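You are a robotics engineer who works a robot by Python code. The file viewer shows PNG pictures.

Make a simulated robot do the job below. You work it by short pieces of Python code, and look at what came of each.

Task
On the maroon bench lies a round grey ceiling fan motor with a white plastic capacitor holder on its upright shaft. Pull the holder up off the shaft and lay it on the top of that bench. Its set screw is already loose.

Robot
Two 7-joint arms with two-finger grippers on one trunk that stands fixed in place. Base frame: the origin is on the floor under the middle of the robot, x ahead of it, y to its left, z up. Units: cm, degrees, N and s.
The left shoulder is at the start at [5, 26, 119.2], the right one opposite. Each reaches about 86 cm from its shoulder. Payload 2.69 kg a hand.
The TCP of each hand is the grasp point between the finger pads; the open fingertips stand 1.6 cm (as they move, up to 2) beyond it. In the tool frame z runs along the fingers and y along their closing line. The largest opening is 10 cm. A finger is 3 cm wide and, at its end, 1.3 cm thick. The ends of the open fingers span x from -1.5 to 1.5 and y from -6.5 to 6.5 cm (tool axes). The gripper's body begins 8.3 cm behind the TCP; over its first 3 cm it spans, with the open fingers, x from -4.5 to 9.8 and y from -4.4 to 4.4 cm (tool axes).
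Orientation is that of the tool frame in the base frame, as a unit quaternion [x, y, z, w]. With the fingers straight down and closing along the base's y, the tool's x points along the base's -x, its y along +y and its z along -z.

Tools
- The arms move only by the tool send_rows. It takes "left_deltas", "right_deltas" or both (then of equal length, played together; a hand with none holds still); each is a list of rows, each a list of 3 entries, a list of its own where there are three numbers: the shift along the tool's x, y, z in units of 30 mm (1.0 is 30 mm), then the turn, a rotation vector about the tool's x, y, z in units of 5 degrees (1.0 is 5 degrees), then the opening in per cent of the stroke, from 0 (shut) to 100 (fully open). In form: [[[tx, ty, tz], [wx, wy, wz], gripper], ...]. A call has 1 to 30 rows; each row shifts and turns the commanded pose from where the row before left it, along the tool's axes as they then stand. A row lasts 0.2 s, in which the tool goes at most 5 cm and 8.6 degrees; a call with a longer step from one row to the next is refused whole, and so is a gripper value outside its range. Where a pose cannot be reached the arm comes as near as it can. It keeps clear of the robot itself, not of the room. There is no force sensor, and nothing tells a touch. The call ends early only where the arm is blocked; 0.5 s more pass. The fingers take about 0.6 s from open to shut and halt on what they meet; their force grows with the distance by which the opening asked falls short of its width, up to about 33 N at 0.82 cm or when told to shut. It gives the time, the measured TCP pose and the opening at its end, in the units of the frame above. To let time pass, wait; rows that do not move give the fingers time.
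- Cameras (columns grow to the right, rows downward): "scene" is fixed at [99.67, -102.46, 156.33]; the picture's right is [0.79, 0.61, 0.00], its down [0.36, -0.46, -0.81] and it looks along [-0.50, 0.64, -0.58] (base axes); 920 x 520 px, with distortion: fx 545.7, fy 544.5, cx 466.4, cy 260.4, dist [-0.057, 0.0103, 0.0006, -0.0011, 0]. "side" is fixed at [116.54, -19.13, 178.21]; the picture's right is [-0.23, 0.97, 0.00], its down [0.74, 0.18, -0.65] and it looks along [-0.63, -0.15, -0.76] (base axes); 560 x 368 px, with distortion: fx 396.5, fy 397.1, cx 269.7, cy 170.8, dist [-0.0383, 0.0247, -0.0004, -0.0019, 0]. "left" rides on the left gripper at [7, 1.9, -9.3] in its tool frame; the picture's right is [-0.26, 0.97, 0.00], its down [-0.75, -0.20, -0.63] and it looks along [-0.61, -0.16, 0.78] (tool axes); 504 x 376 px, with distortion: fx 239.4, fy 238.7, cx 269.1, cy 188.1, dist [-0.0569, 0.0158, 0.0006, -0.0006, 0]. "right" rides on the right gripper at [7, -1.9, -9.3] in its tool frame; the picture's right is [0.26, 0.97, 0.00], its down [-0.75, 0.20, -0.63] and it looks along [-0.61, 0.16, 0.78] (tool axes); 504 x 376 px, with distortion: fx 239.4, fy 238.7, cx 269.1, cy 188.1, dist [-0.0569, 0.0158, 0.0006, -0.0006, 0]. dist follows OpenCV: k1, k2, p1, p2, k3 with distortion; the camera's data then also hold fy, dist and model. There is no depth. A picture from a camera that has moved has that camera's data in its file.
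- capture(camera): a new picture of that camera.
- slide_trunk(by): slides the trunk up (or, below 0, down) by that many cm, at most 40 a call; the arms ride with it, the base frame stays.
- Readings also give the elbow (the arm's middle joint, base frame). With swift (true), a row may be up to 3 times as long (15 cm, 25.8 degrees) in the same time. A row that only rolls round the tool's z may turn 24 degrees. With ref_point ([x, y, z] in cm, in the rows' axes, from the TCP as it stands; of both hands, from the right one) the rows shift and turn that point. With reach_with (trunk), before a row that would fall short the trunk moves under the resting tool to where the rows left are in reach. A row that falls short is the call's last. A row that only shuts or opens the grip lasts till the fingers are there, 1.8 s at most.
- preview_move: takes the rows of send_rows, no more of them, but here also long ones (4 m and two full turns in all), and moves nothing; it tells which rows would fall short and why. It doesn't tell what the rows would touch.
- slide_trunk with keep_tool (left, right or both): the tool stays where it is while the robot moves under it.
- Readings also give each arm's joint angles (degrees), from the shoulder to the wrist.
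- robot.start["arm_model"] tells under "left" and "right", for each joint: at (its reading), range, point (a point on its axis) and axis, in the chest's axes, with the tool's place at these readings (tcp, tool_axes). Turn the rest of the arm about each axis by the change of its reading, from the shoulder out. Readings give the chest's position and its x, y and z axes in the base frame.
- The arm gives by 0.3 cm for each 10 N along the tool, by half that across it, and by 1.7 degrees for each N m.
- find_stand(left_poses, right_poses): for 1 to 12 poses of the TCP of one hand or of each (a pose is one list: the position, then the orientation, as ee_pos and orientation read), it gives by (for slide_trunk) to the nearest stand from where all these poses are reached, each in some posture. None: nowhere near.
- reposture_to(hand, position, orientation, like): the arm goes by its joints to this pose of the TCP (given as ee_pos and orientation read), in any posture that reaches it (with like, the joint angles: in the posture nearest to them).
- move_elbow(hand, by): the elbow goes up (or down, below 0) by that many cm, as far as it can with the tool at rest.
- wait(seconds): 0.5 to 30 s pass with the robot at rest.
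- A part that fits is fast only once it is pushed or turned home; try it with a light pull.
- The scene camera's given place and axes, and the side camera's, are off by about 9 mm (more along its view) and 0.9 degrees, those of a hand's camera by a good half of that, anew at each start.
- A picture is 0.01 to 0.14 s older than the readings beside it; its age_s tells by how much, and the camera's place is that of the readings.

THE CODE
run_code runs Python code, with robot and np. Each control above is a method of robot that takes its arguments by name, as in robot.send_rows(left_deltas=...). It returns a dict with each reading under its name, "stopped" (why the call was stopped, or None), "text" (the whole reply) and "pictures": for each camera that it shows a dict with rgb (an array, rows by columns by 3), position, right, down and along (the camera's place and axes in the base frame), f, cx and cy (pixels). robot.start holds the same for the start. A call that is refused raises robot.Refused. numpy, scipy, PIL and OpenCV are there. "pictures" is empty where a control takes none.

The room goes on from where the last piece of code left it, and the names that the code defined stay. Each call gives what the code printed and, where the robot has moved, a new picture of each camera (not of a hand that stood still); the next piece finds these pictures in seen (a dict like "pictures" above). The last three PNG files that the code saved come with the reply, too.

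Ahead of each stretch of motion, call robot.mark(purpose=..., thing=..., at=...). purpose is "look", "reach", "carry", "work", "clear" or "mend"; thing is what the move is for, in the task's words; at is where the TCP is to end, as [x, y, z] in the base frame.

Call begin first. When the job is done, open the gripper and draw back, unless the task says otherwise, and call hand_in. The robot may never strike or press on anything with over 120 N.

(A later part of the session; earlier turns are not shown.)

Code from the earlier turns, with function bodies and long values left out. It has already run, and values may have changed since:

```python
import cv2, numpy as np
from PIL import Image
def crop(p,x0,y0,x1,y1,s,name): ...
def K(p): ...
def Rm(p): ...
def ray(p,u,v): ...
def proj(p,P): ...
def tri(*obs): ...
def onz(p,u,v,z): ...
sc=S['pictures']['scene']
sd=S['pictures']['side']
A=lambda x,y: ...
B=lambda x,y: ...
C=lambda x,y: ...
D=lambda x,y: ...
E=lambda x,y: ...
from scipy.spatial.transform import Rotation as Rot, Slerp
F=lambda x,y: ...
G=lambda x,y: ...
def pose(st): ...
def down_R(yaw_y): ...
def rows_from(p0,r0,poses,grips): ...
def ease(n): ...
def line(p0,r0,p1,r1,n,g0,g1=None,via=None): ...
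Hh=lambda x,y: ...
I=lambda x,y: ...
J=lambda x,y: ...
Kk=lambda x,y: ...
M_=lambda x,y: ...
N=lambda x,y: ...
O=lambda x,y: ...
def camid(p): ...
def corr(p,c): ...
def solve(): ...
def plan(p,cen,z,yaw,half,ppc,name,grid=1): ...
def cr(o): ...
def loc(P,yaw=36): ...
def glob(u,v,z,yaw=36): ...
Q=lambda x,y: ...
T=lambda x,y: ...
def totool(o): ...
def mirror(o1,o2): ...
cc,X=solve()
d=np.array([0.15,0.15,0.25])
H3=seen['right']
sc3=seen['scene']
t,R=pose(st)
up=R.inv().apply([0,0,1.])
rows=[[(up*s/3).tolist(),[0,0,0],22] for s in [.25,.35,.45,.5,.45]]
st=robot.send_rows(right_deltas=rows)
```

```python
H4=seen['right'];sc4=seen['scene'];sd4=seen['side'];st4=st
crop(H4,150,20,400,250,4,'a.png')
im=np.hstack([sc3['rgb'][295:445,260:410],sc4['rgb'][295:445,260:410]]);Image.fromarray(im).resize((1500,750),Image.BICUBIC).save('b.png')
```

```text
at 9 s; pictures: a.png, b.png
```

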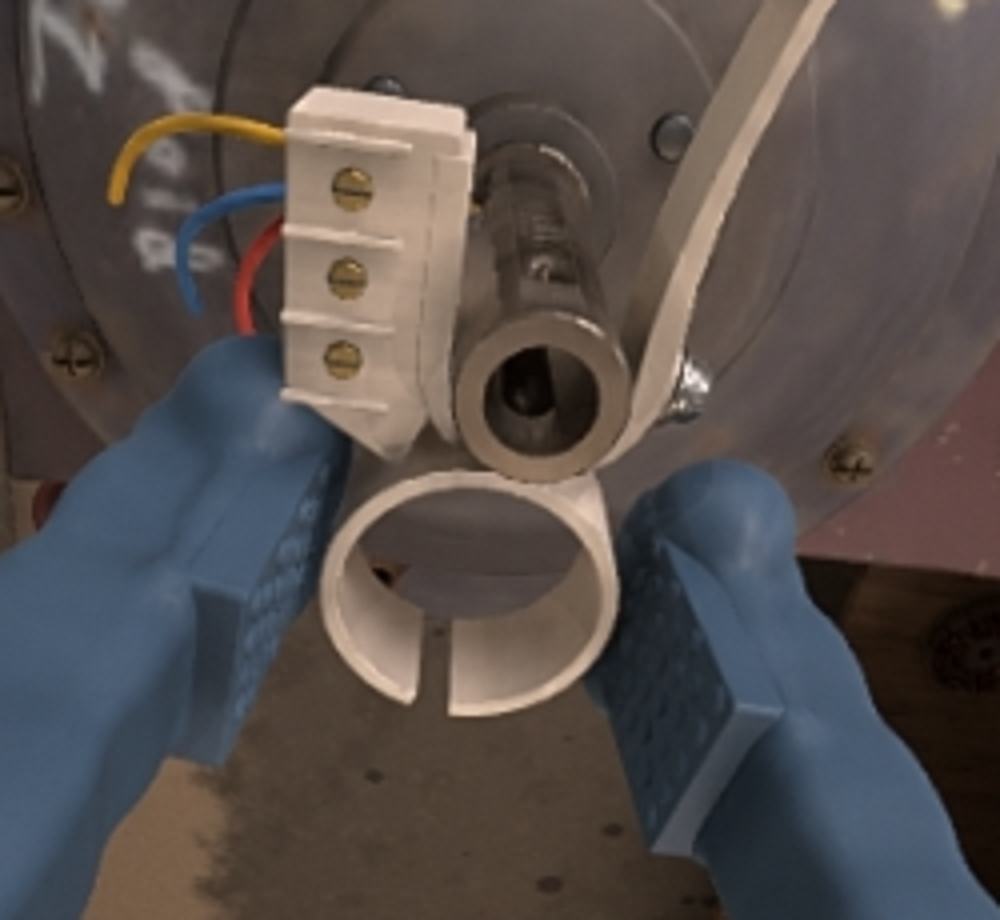

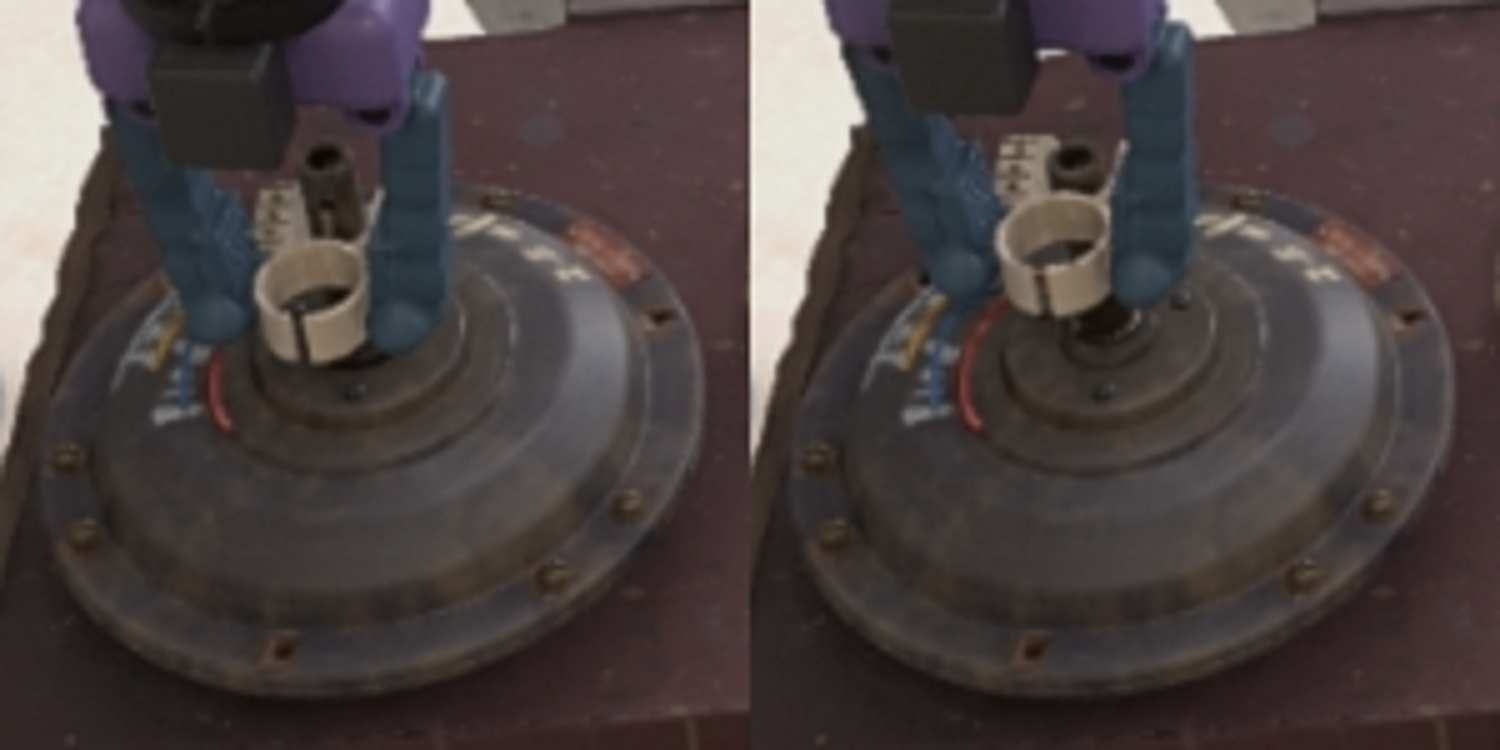

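```python
plan(corr(sd,cc),(42,-52),86.35,36,22,22,'a.png',grid=2)
plan(corr(sc,cc),(42,-52),86.35,36,22,22,'b.png',grid=2)
```

```text
at 9 s; pictures: a.png, b.png
```

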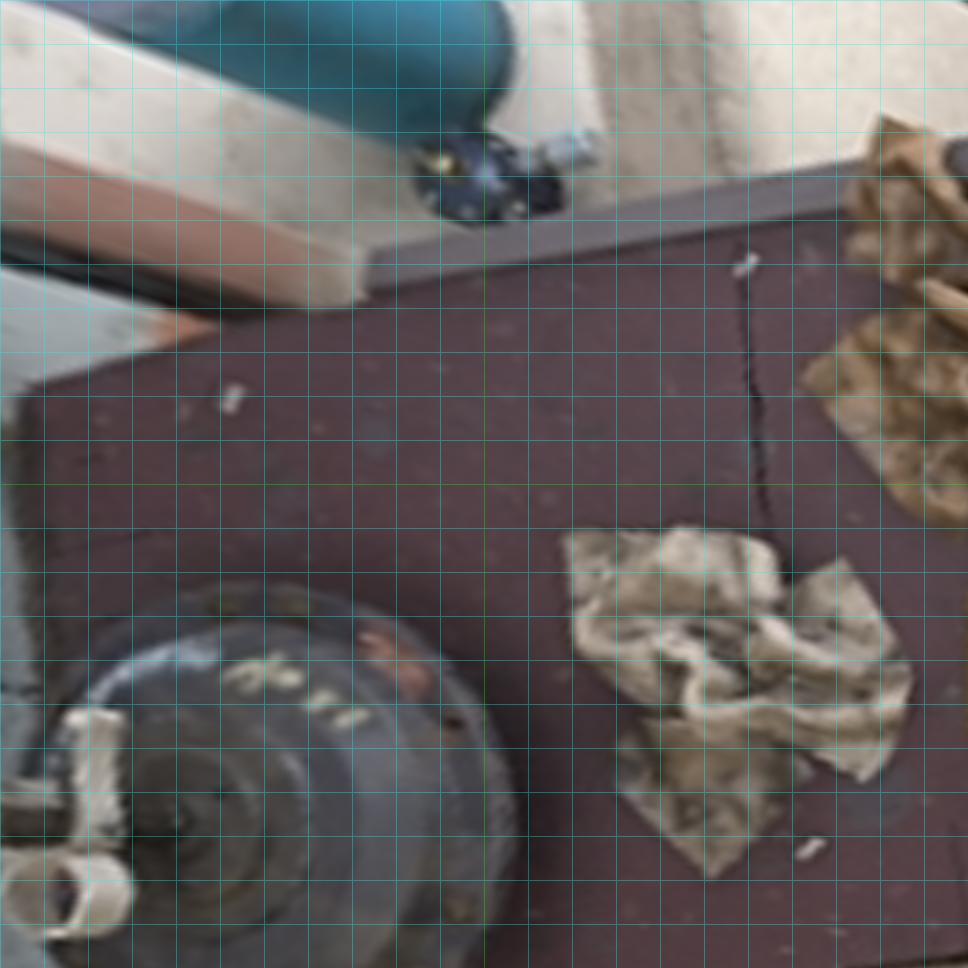

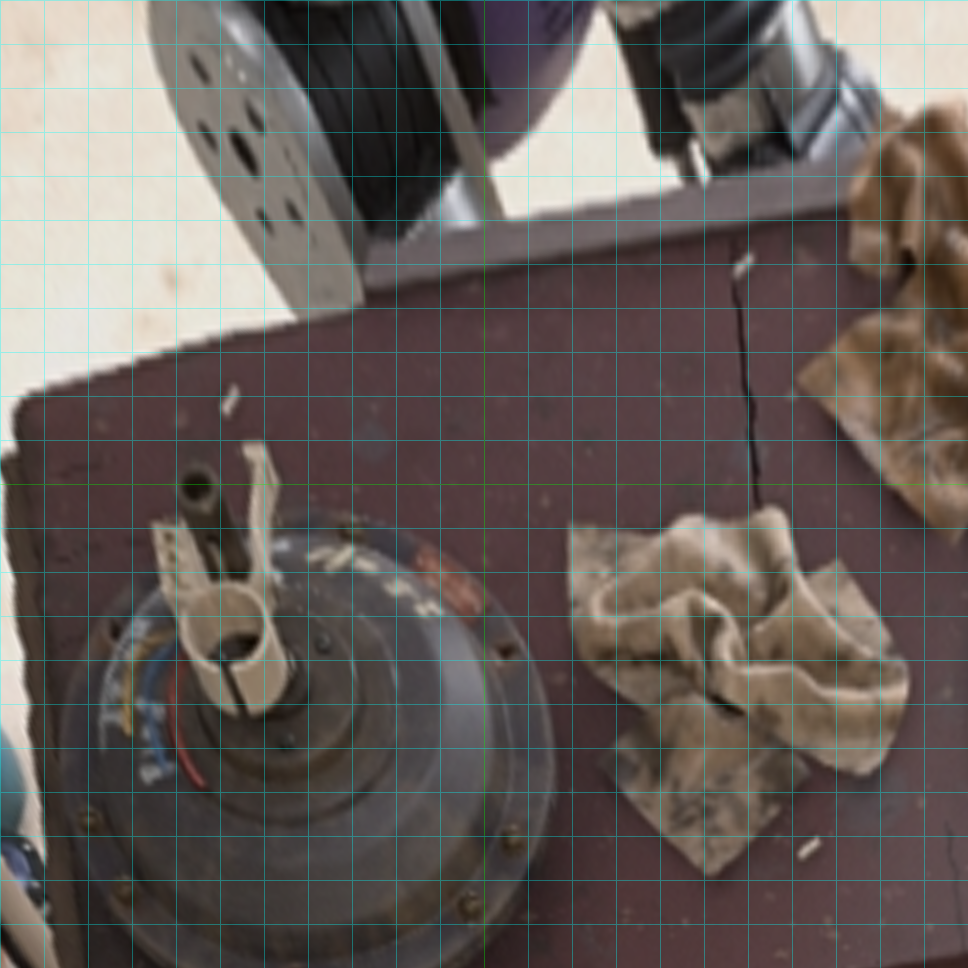

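```python
t,R=pose(st)
a=np.radians(36);eu=np.array([np.cos(a),np.sin(a),0]);ev=np.array([np.sin(a),-np.cos(a),0])
pt=np.array([42,-52,89.8])-0.7*eu+0.4*ev;rt=down_R(44)
P=[t+[0,0,z] for z in (0.5,1.3,2.3,3.5)]
B0=P[-1];B1=B0+[0,0,5.0];B2=np.array([pt[0],pt[1],108.]);B3=pt
s=np.linspace(0,1,400)[:,None];cur=(1-s)**3*B0+3*s*(1-s)**2*B1+3*s*s*(1-s)*B2+s**3*B3
L=np.r_[0,np.cumsum(np.linalg.norm(np.diff(cur,axis=0),axis=1))]
steps=np.array([1.4,1.8,2.3,2.8,3.1,3.2,3.2,3.1,2.8,2.4,1.9,1.3,.7]);steps*=L[-1]/steps.sum()
ks=np.cumsum(steps);P+=[np.array([np.interp(k,L,cur[:,i]) for i in range(3)]) for k in ks]
sl=Slerp([0,1],Rot.concatenate([R,rt]))
fr=[0]*4+list(np.clip((ks/L[-1]-.1)/.7,0,1))
poses=[(p,sl(f)) for p,f in zip(P,fr)]
for p in P:print(p.round(1),'r from shaft',np.linalg.norm(p[:2]-X['shaft'][:2]).round(1),'bottom',round(p[2]-2,1))
rows=rows_from(t,R,poses,[22]*len(P))
print(robot.preview_move(right_deltas=rows)['text'])
```

```text
[ 47.8 -71.1 101.2] r from shaft 3.1 bottom 99.2
[ 47.8 -71.1 102. ] r from shaft 3.1 bottom 100.0
[ 47.8 -71.1 103. ] r from shaft 3.1 bottom 101.0
[ 47.8 -71.1 104.2] r from shaft 3.1 bottom 102.2
[ 47.6 -70.6 105.5] r from shaft 2.6 bottom 103.5
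[ 47.1 -69.1 106.4] r from shaft 1.3 bottom 104.4
[ 46.4 -66.9 106.8] r from shaft 1.9 bottom 104.8
[ 45.5 -64.2 106.5] r from shaft 4.6 bottom 104.5
[ 44.5 -61.3 105.4] r from shaft 7.5 bottom 103.4
[ 43.6 -58.6 103.8] r from shaft 10.3 bottom 101.8
[ 42.9 -56.4 101.5] r from shaft 12.7 bottom 99.5
[ 42.3 -54.7  98.8] r from shaft 14.5 bottom 96.8
[ 42.  -53.6  96.2] r from shaft 15.6 bottom 94.2
[ 41.8 -53.1  93.8] r from shaft 16.2 bottom 91.8
[ 41.7 -52.8  91.9] r from shaft 16.4 bottom 89.9
[ 41.7 -52.7  90.5] r from shaft 16.5 bottom 88.5
[ 41.7 -52.7  89.8] r from shaft 16.5 bottom 87.8
every row is in reach
at 9 s; pictures: scene, side
```

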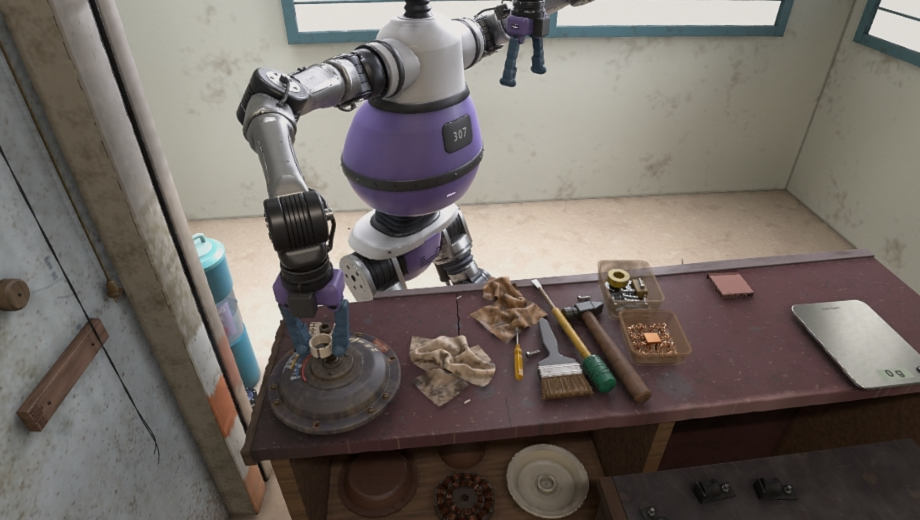

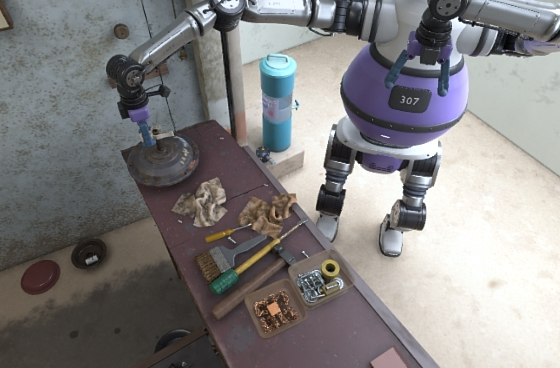

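```python
up=R.inv().apply([0,0,1.])
robot.mark(purpose='work',thing='white plastic capacitor holder',at=(t+[0,0,4.0]).tolist())
rows=[[(up*s/3).tolist(),[0,0,0],22] for s in [.45,.7,.9,1.0,.95]]
st=robot.send_rows(right_deltas=rows);print(st['text'])
```

```text
time: 10.1
left_ee_pos: [37.57, -3.68, 122.15]
left_orientation: [-0.001, 1.0, 0.0, 0.0]
left_gripper_width: 10.03
left_joint angles: [120.7, 6.1, -84.0, 87.3, -59.5, 99.6, -94.5]
left_elbow: [33.14, 27.48, 136.18]
right_ee_pos: [47.65, -71.07, 104.8]
right_orientation: [0.458, 0.889, -0.001, -0.001]
right_gripper_width: 3.4
right_joint angles: [-58.2, 119.8, 34.5, 40.1, -59.5, 85.2, -154.6]
right_elbow: [20.76, -54.25, 127.13]
right joints allow a turn about the tool's z of: [340.0, -20.0]
trunk travel left (down, up): [-25.0, 7.3]
chest position: [-0.02, 0.05, 119.24]
chest axes: [[1.0, 0.0, 0.0], [0.0, 1.0, -0.0001], [0.0, 0.0001, 1.0]]
at 10 s; pictures: scene, right, side
```

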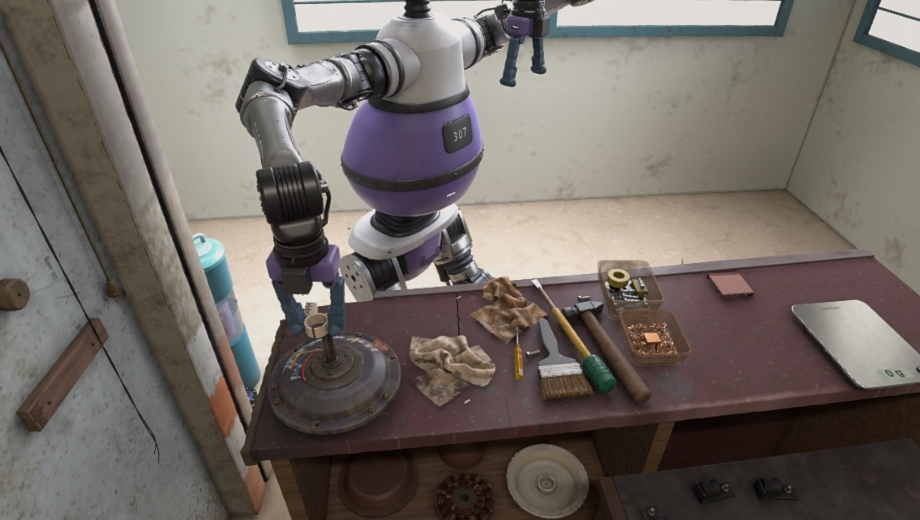

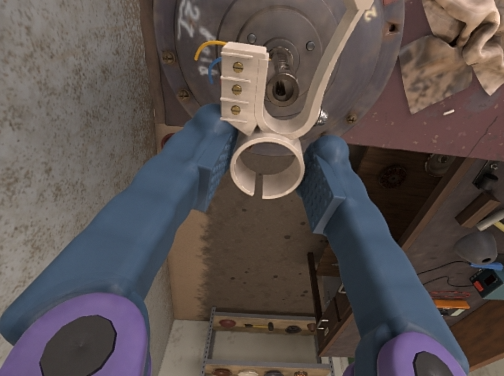

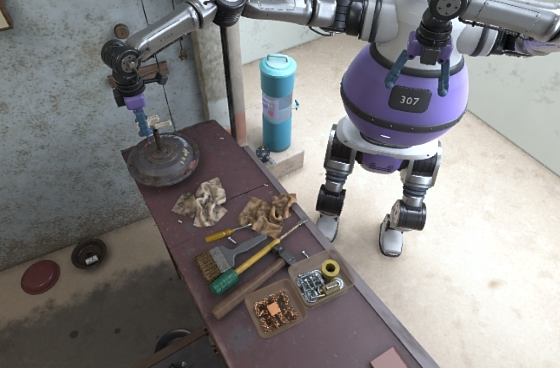

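```python
H5=seen['right'];st5=st
t,R=pose(st)
B0=t;B1=B0+[-0.6,1.8,3.2];B2=np.array([pt[0],pt[1],108.]);B3=pt
s=np.linspace(0,1,400)[:,None];cur=(1-s)**3*B0+3*s*(1-s)**2*B1+3*s*s*(1-s)*B2+s**3*B3
L=np.r_[0,np.cumsum(np.linalg.norm(np.diff(cur,axis=0),axis=1))]
steps=np.array([.9,1.7,2.4,2.9,3.2,3.2,3.2,3.1,2.8,2.4,1.9,1.3,.7]);steps*=L[-1]/steps.sum()
ks=np.cumsum(steps);P=[np.array([np.interp(k,L,cur[:,i]) for i in range(3)]) for k in ks]
sl=Slerp([0,1],Rot.concatenate([R,rt]))
poses=[(p,sl(f)) for p,f in zip(P,np.clip(ks/L[-1]/.85,0,1))]
for p in P:
    r=np.linalg.norm(p[:2]-X['shaft'][:2])
    if r<6: assert p[2]-2>102.8,p
rows=rows_from(t,R,poses,[22]*len(P))
robot.mark(purpose='carry',thing='white plastic capacitor holder',at=pt.tolist())
st=robot.send_rows(right_deltas=rows);print(st['text'])
```

```text
time: 13.2
left_ee_pos: [37.57, -3.69, 122.13]
left_orientation: [-0.001, 1.0, 0.0, 0.0]
left_gripper_width: 10.03
left_joint angles: [120.6, 6.1, -84.1, 87.5, -59.6, 99.5, -94.5]
left_elbow: [33.2, 27.63, 136.14]
right_ee_pos: [41.91, -52.79, 89.75]
right_orientation: [0.389, 0.921, 0.001, 0.0]
right_gripper_width: 3.4
right_joint angles: [-49.3, 105.1, 24.7, 96.1, -82.1, 63.7, -120.6]
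right_elbow: [13.28, -57.68, 124.07]
right joints allow a turn about the tool's z of: [330.0, -50.0]
trunk travel left (down, up): [-25.0, 7.3]
chest position: [-0.09, 0.05, 119.39]
chest axes: [[1.0, 0.0, 0.0], [0.0, 1.0, 0.0], [0.0, 0.0, 1.0]]
at 13 s; pictures: scene, right, side
```

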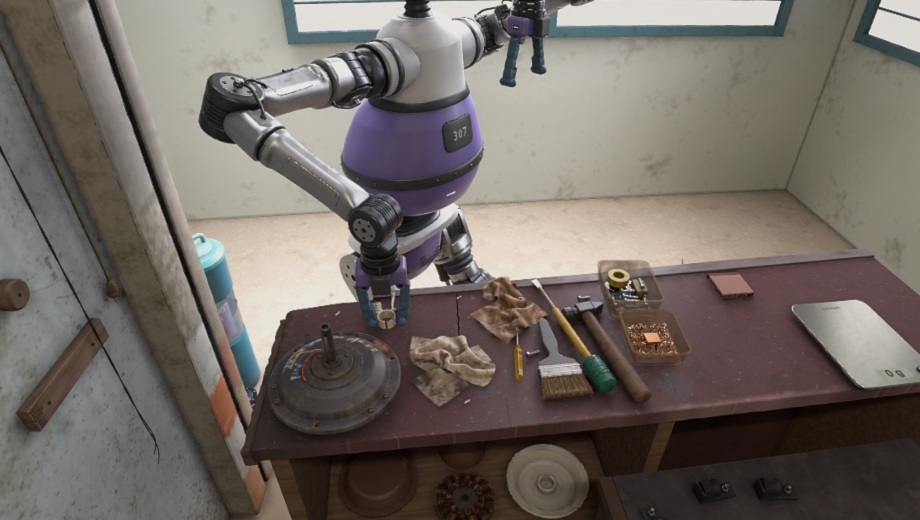

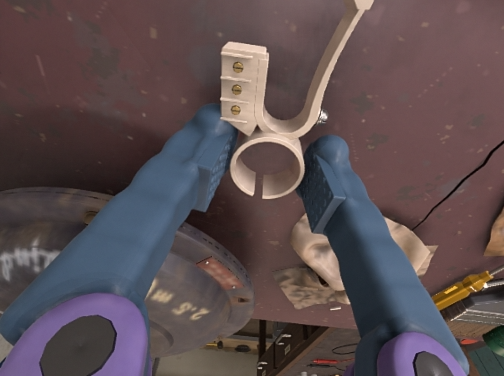

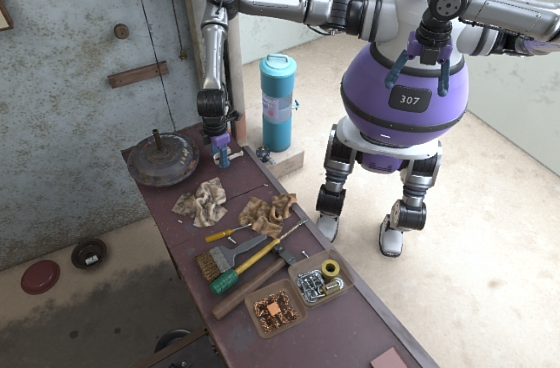

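```python
H6=seen['right'];sc6=seen['scene'];sd6=seen['side'];st6=st
plan(corr(H6,cc),(42,-52),86.35,36,22,22,'a.png',grid=2)
crop(sc6,340,270,430,350,10,'b.png')
crop(sd6,195,125,260,185,14,'c.png')
def planimg(p,z,u0,u1,v0,v1,ppc=10):
    U,V=np.meshgrid(np.arange(u0,u1,1/ppc),np.arange(v0,v1,1/ppc))
    P=np.array([42,-52,z])+U[...,None]*eu+V[...,None]*ev
    uv=proj(p,P.reshape(-1,3)).reshape(*U.shape,2).astype(np.float32)
    g=cv2.remap(cv2.cvtColor(np.ascontiguousarray(p['rgb']),cv2.COLOR_RGB2GRAY).astype(np.float32),uv[...,0],uv[...,1],cv2.INTER_CUBIC)
    return cv2.GaussianBlur(g,(0,0),1.2)-cv2.GaussianBlur(g,(0,0),10)
for z in np.arange(85.6,87.2,.2):
    out=[]
    for box in [(-9,-4.5,-4,0),(7,14,-6,0.5)]:
        a_=planimg(corr(H6,cc),z,*box);b_=planimg(corr(sc,cc),z,*box);out.append(round(np.corrcoef(a_.ravel(),b_.ravel())[0,1],2))
    print(round(z,1),out)
```

```text
85.6 [np.float64(0.11), np.float64(-0.14)]
85.8 [np.float64(0.14), np.float64(-0.21)]
86.0 [np.float64(0.13), np.float64(-0.23)]
86.2 [np.float64(0.07), np.float64(0.0)]
86.4 [np.float64(-0.05), np.float64(0.5)]
86.6 [np.float64(-0.1), np.float64(0.39)]
86.8 [np.float64(-0.11), np.float64(-0.0)]
87.0 [np.float64(-0.11), np.float64(-0.11)]
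87.2 [np.float64(-0.1), np.float64(-0.1)]
at 13 s; pictures: a.png, b.png, c.png
```

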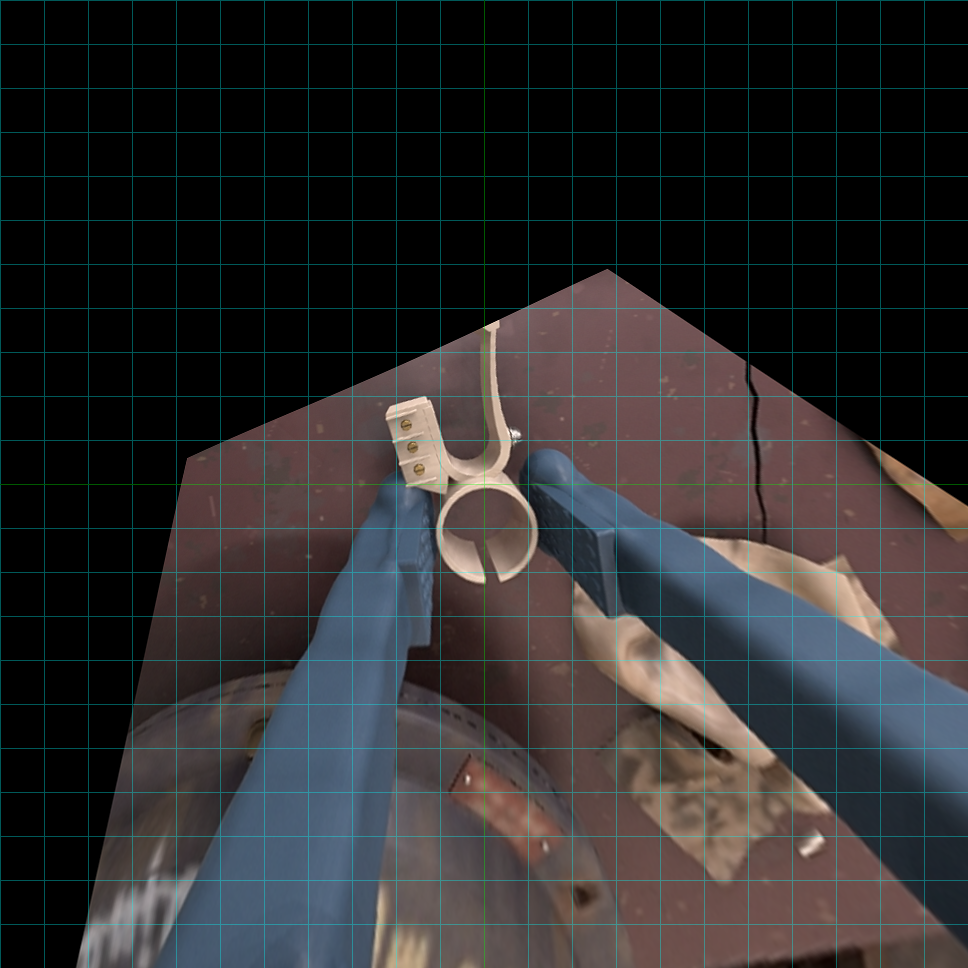

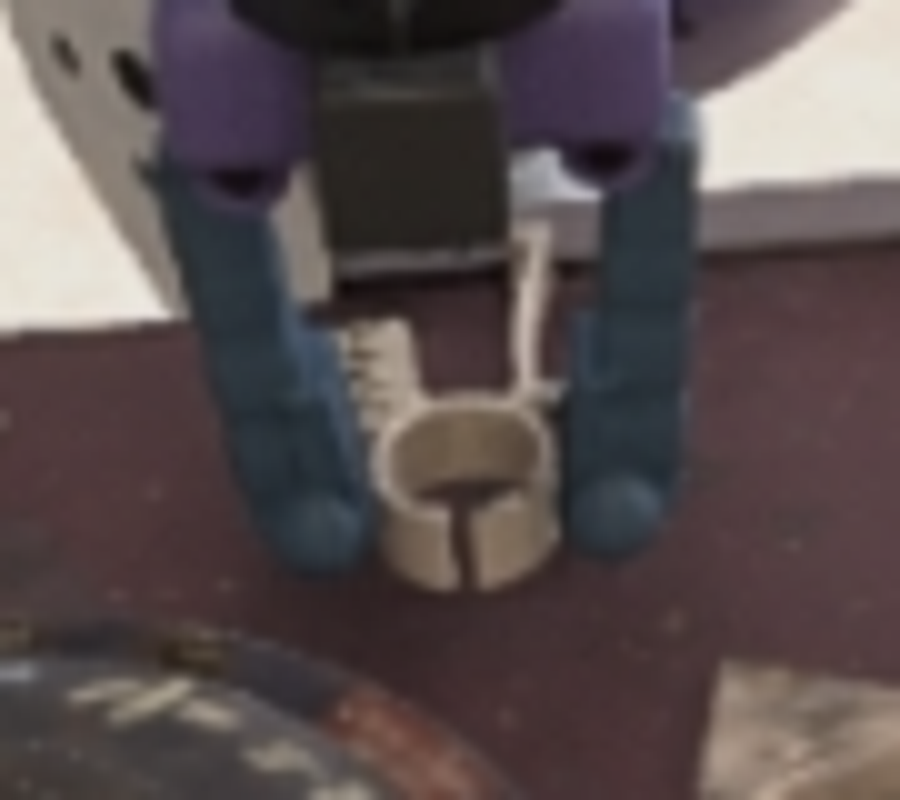

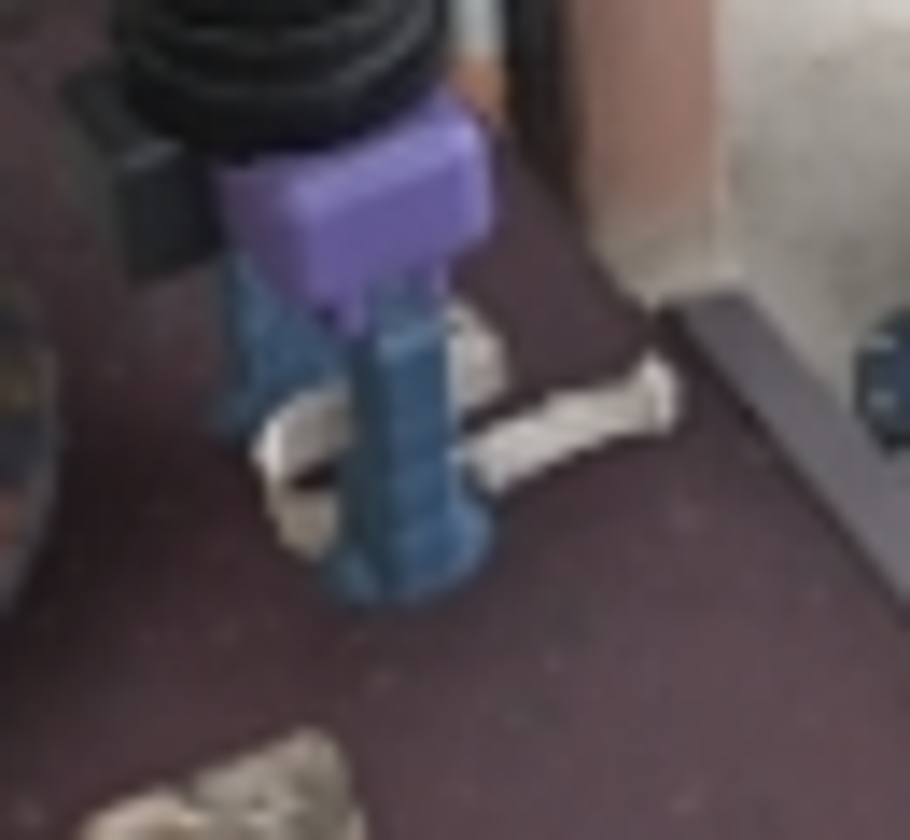

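```python
t,R=pose(st);dn=R.inv().apply([0,0,-1.])
robot.mark(purpose='carry',thing='white plastic capacitor holder',at=(t+[0,0,-1.4]).tolist())
rows=[[(dn*s/3).tolist(),[0,0,0],22] for s in [.5,.45,.3,.15]]
st=robot.send_rows(right_deltas=rows);print(st['text'])
```

```text
time: 14.2
left_ee_pos: [37.58, -3.69, 122.15]
left_orientation: [-0.001, 1.0, 0.0, 0.0]
left_gripper_width: 10.03
left_joint angles: [120.6, 6.2, -84.1, 87.5, -59.6, 99.5, -94.5]
left_elbow: [33.11, 27.72, 136.71]
right_ee_pos: [41.8, -52.7, 88.19]
right_orientation: [0.389, 0.921, 0.001, 0.001]
right_gripper_width: 3.4
right_joint angles: [-51.7, 106.1, 24.3, 95.6, -81.8, 60.9, -120.5]
right_elbow: [13.82, -57.44, 124.17]
right joints allow a turn about the tool's z of: [330.0, -50.0]
trunk travel left (down, up): [-25.0, 7.3]
chest position: [-0.09, 0.05, 119.39]
chest axes: [[1.0, 0.0, 0.0], [0.0, 1.0, 0.0], [0.0, 0.0, 1.0]]
at 14 s; pictures: scene, right, side
```

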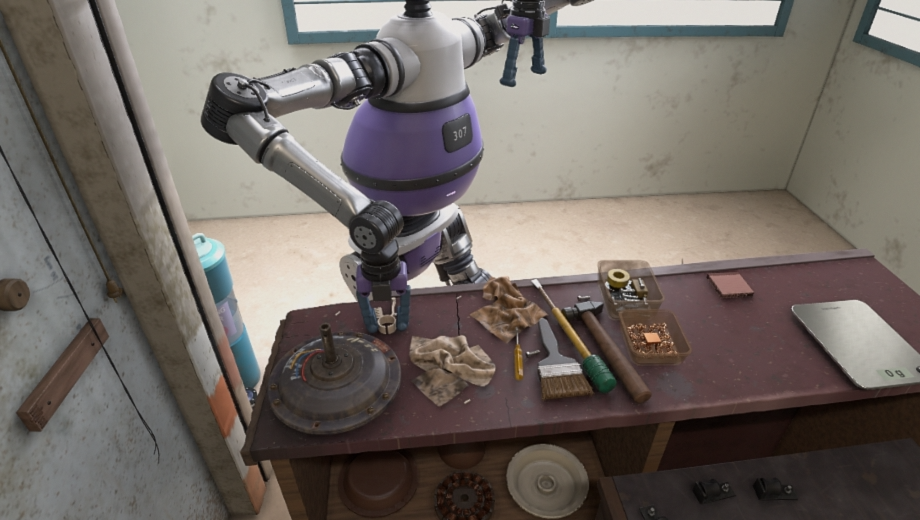

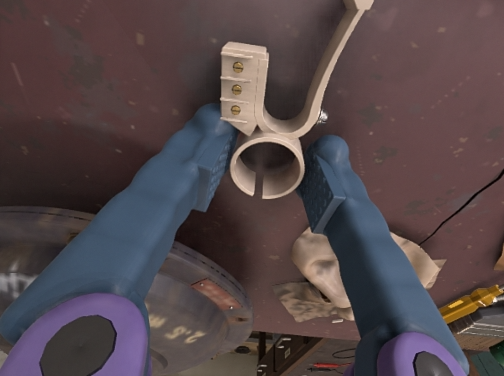

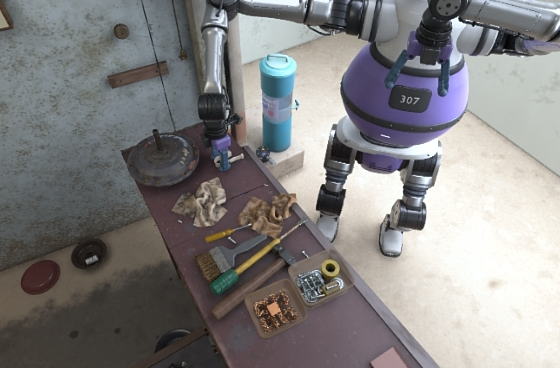

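```python
H7=seen['right'];st7=st
g=lambda p:cv2.cvtColor(np.ascontiguousarray(p['rgb']),cv2.COLOR_RGB2GRAY).astype(np.float32)
def shift(a,b,x0,y0,x1,y1):
    W=np.eye(2,3,dtype=np.float32)
    _,W=cv2.findTransformECC(g(a)[y0:y1,x0:x1],g(b)[y0:y1,x0:x1],W,cv2.MOTION_TRANSLATION,(3,100,1e-6),None,1);return W[:,2].round(2)
for n,b in dict(block=(226,55,260,120),ring=(238,160,300,202),lever=(335,0,380,30),finger=(310,185,350,240)).items():print(n,shift(H5,H6,*b),shift(H6,H7,*b))
for z in np.arange(85.8,87.0,.1):
    out=[]
    for box in [(2,9,-6,-1.5),(-8,-4.5,-3,-0.5)]:
        a_=planimg(corr(H6,cc),z,*box);b_=planimg(corr(H7,cc),z,*box);out.append(round(float(np.corrcoef(a_.ravel(),b_.ravel())[0,1]),2))
    print(round(z,1),out)
crop(H7,170,0,400,240,4,'a.png')
```

```text
block [-0.16  0.05] [-0.05  0.02]
ring [ 0.21 -0.05] [-0.06  0.1 ]
lever [0.01 0.1 ] [-0.08  0.11]
finger [ 3.26 -5.92] [-0.07 -0.04]
85.8 [0.41, 0.87]
85.9 [0.37, 0.87]
86.0 [0.33, 0.87]
86.1 [0.3, 0.87]
86.2 [0.26, 0.88]
86.3 [0.25, 0.88]
86.4 [0.25, 0.88]
86.5 [0.26, 0.89]
86.6 [0.27, 0.88]
86.7 [0.3, 0.89]
86.8 [0.31, 0.88]
86.9 [0.33, 0.88]
87.0 [0.33, 0.89]
at 14 s; pictures: a.png
```

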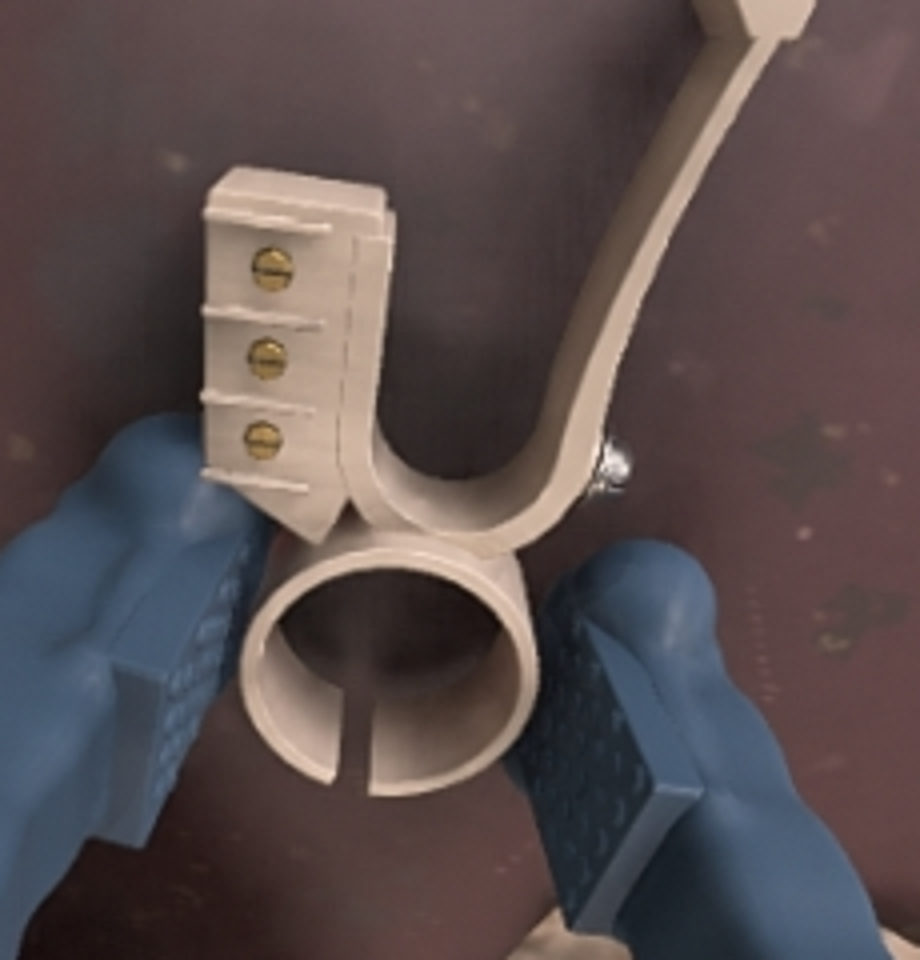

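```python
for z in np.arange(85.8,87.0,.1):
    a_=planimg(corr(H7,cc),z,8,14,-4,0.5);b_=planimg(corr(sc,cc),z,8,14,-4,0.5);c_=planimg(corr(H6,cc),z,8,14,-4,0.5)
    print(round(z,1),round(float(np.corrcoef(a_.ravel(),b_.ravel())[0,1]),2),round(float(np.corrcoef(a_.ravel(),c_.ravel())[0,1]),2))
sc7=seen['scene']
crop(sc7,365,300,410,345,20,'a.png')
H7c=corr(H7,cc);t,R=pose(st)
print('ring bottom by model',t[2]-1.96)
```

```text
85.8 -0.23 0.87
85.9 -0.26 0.81
86.0 -0.25 0.74
86.1 -0.09 0.67
86.2 0.24 0.6
86.3 0.54 0.53
86.4 0.53 0.47
86.5 0.24 0.41
86.6 -0.08 0.35
86.7 -0.26 0.31
86.8 -0.31 0.27
86.9 -0.3 0.23
87.0 -0.28 0.2
ring bottom by model 86.23
at 14 s; pictures: a.png
```

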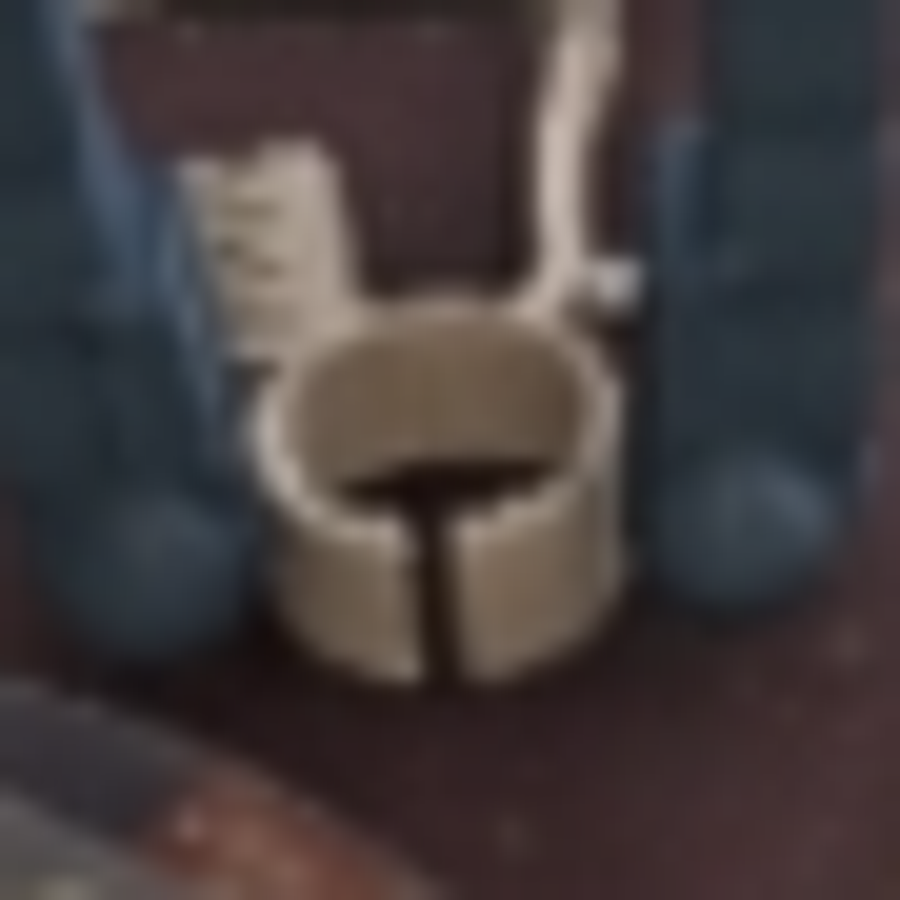

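```python
t,R=pose(st);up=R.inv().apply([0,0,1.])
robot.mark(purpose='clear',thing='white plastic capacitor holder',at=(t+[0,0,15]).tolist())
rows=[[[0,0,0],[0,0,0],40],[[0,0,0],[0,0,0],54]]+[[(up*s/3).tolist(),[0,0,0],g_] for s,g_ in zip([.4,1.1,1.9,2.7,3.1,2.9,2.0,.9],[56,58,62,70,80,90,100,100])]
print(robot.preview_move(right_deltas=rows)['text'])
st=robot.send_rows(right_deltas=rows);print(st['text'])
```

```text
every row is in reach
time: 17.3
left_ee_pos: [37.57, -3.7, 122.16]
left_orientation: [-0.001, 1.0, 0.0, 0.0]
left_gripper_width: 10.03
left_joint angles: [120.7, 6.1, -84.0, 87.2, -59.5, 99.7, -94.5]
left_elbow: [33.35, 27.71, 136.06]
right_ee_pos: [41.67, -52.77, 103.36]
right_orientation: [0.388, 0.922, 0.0, 0.004]
right_gripper_width: 9.94
right_joint angles: [-27.9, 101.2, 27.6, 98.4, -80.5, 87.5, -120.9]
right_elbow: [10.17, -58.16, 124.7]
right joints allow a turn about the tool's z of: [320.0, -50.0]
trunk travel left (down, up): [-25.0, 7.3]
chest position: [-0.06, -0.01, 119.16]
chest axes: [[1.0, 0.0, 0.0], [0.0, 1.0, 0.0001], [0.0, -0.0001, 1.0]]
at 17 s; pictures: scene, right, side
```

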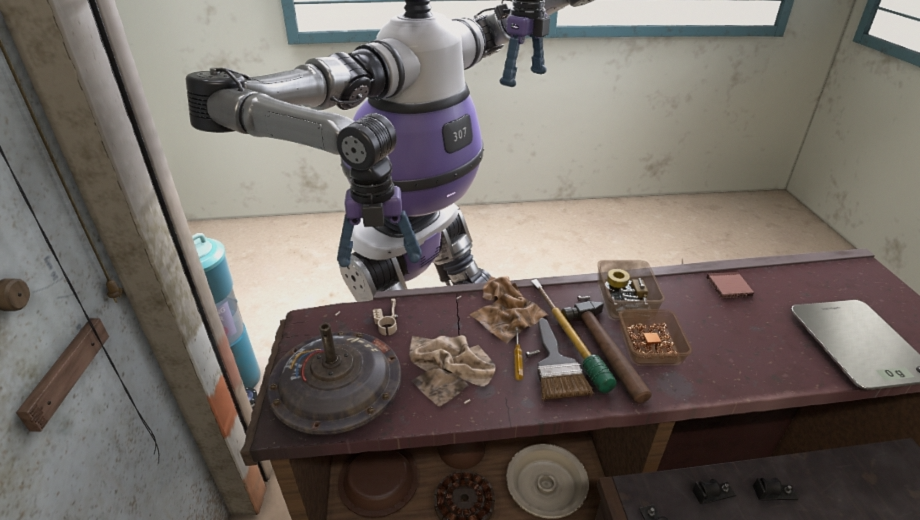

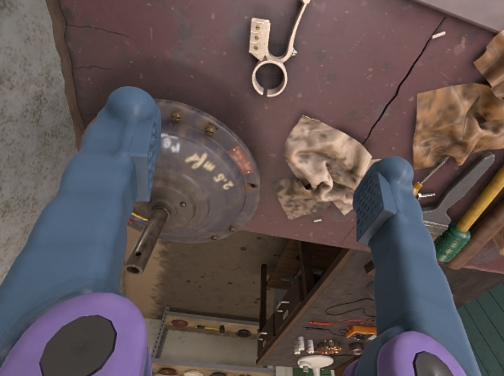

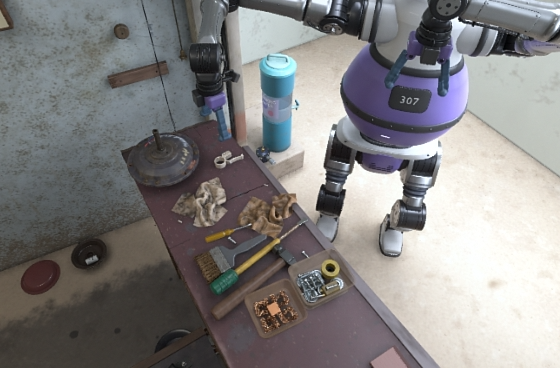

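```python
scE=seen['scene'];sdE=seen['side']
im=np.vstack([sc['rgb'][260:450,235:705],scE['rgb'][260:450,235:705]]);Image.fromarray(im).resize((1410,1140),Image.BICUBIC).save('a.png')
crop(sdE,115,110,290,235,7,'b.png')
for n,b in dict(motor=(270,375,400,435),rag=(410,335,495,405),rag2=(470,278,545,340),tools=(510,300,650,400)).items():print(n,shift(sc,scE,*b))
```

```text
motor [-0. -0.]
rag [ 0.01 -0.01]
rag2 [-0.01 -0.02]
tools [-0.    0.01]
at 17 s; pictures: a.png, b.png
```

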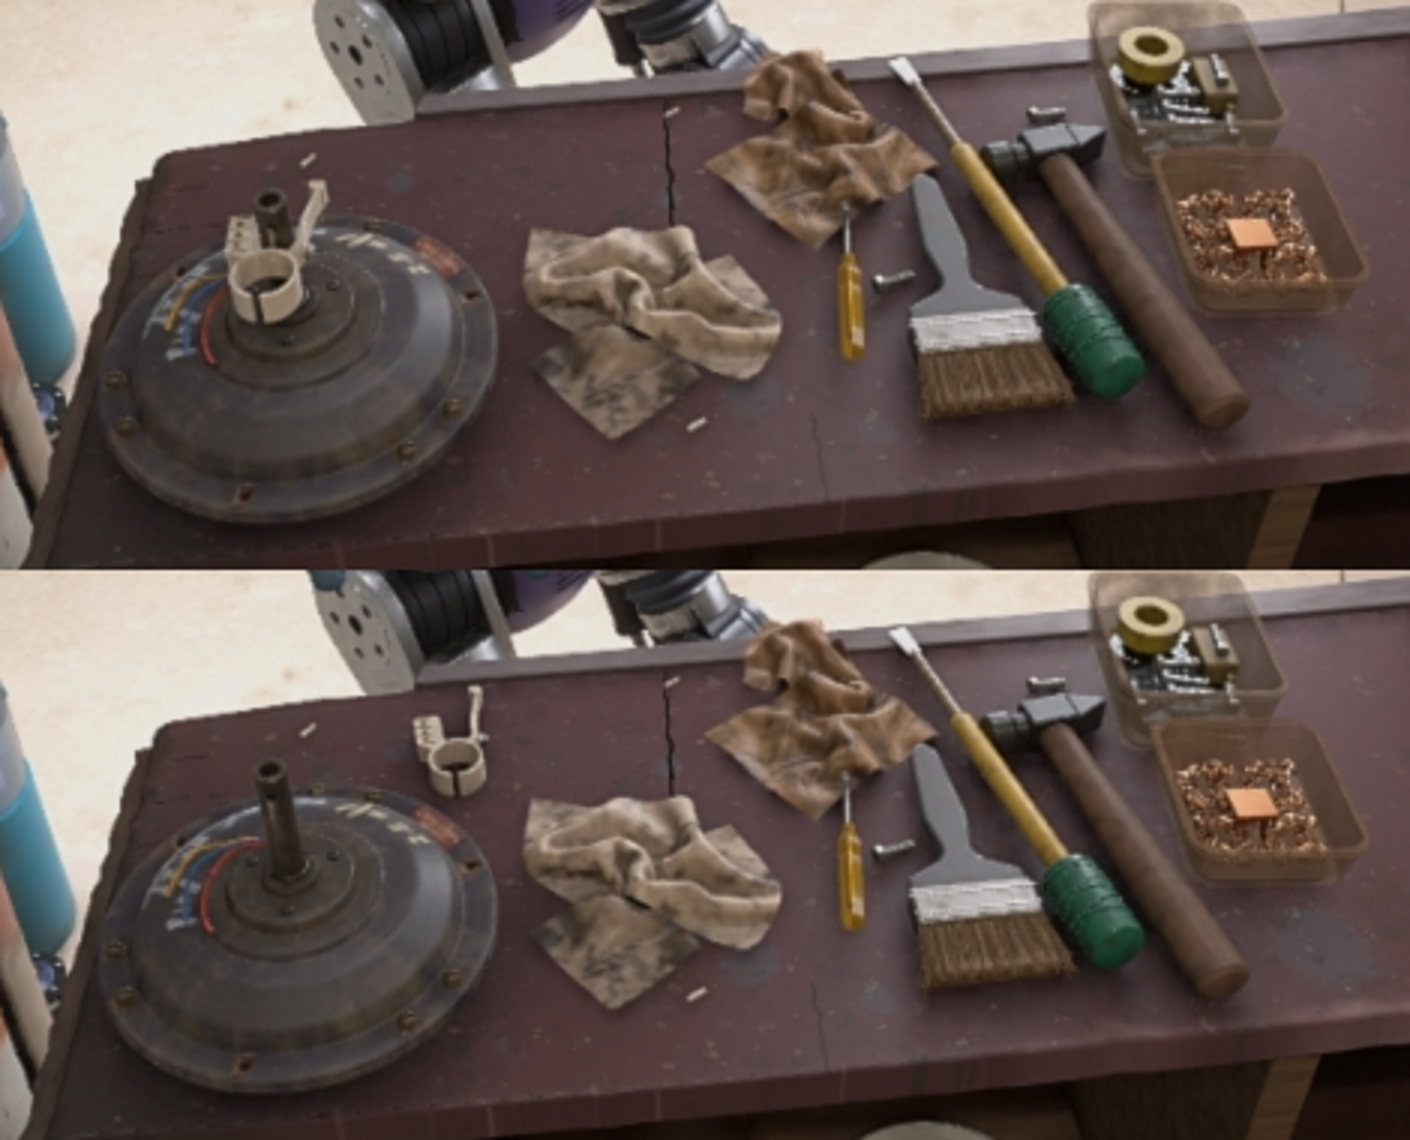

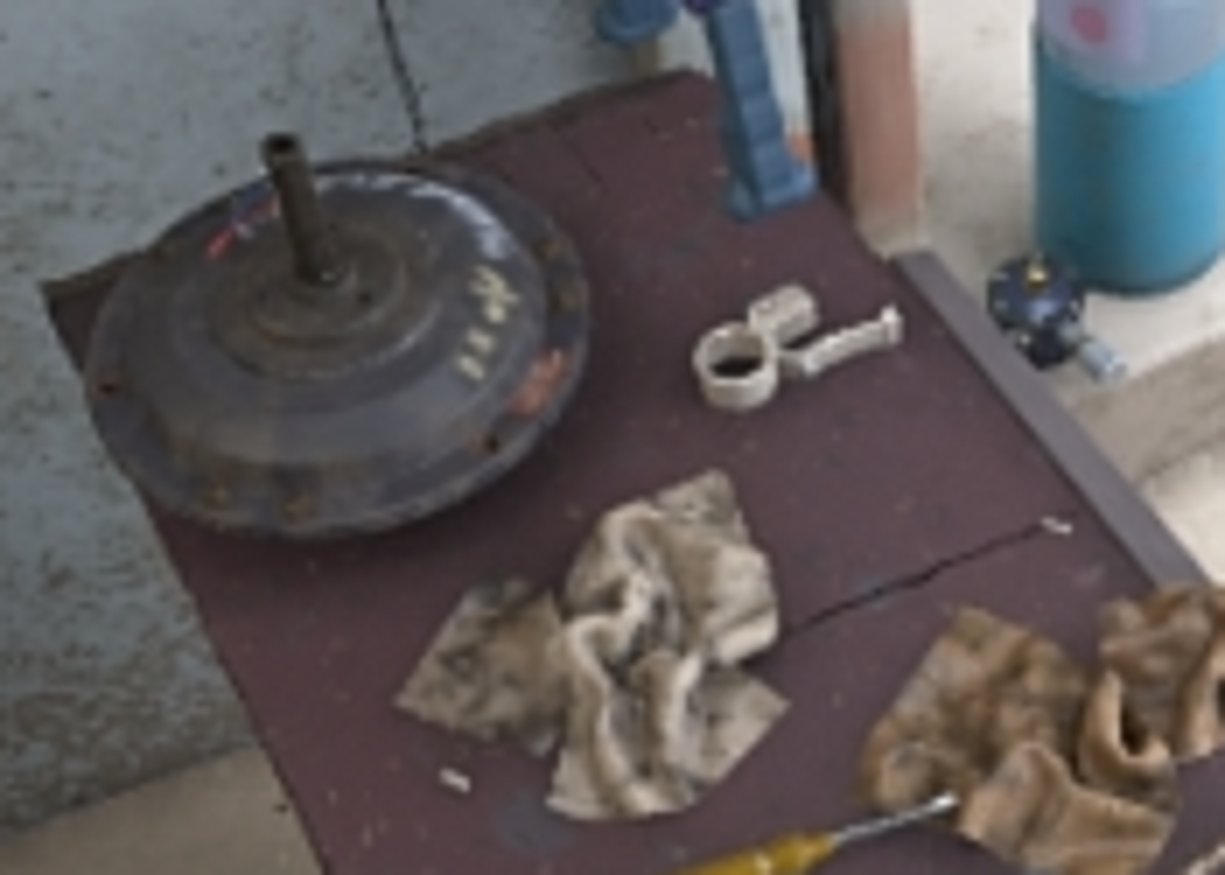

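Request:
hand_in()

```text
Handed in.
```

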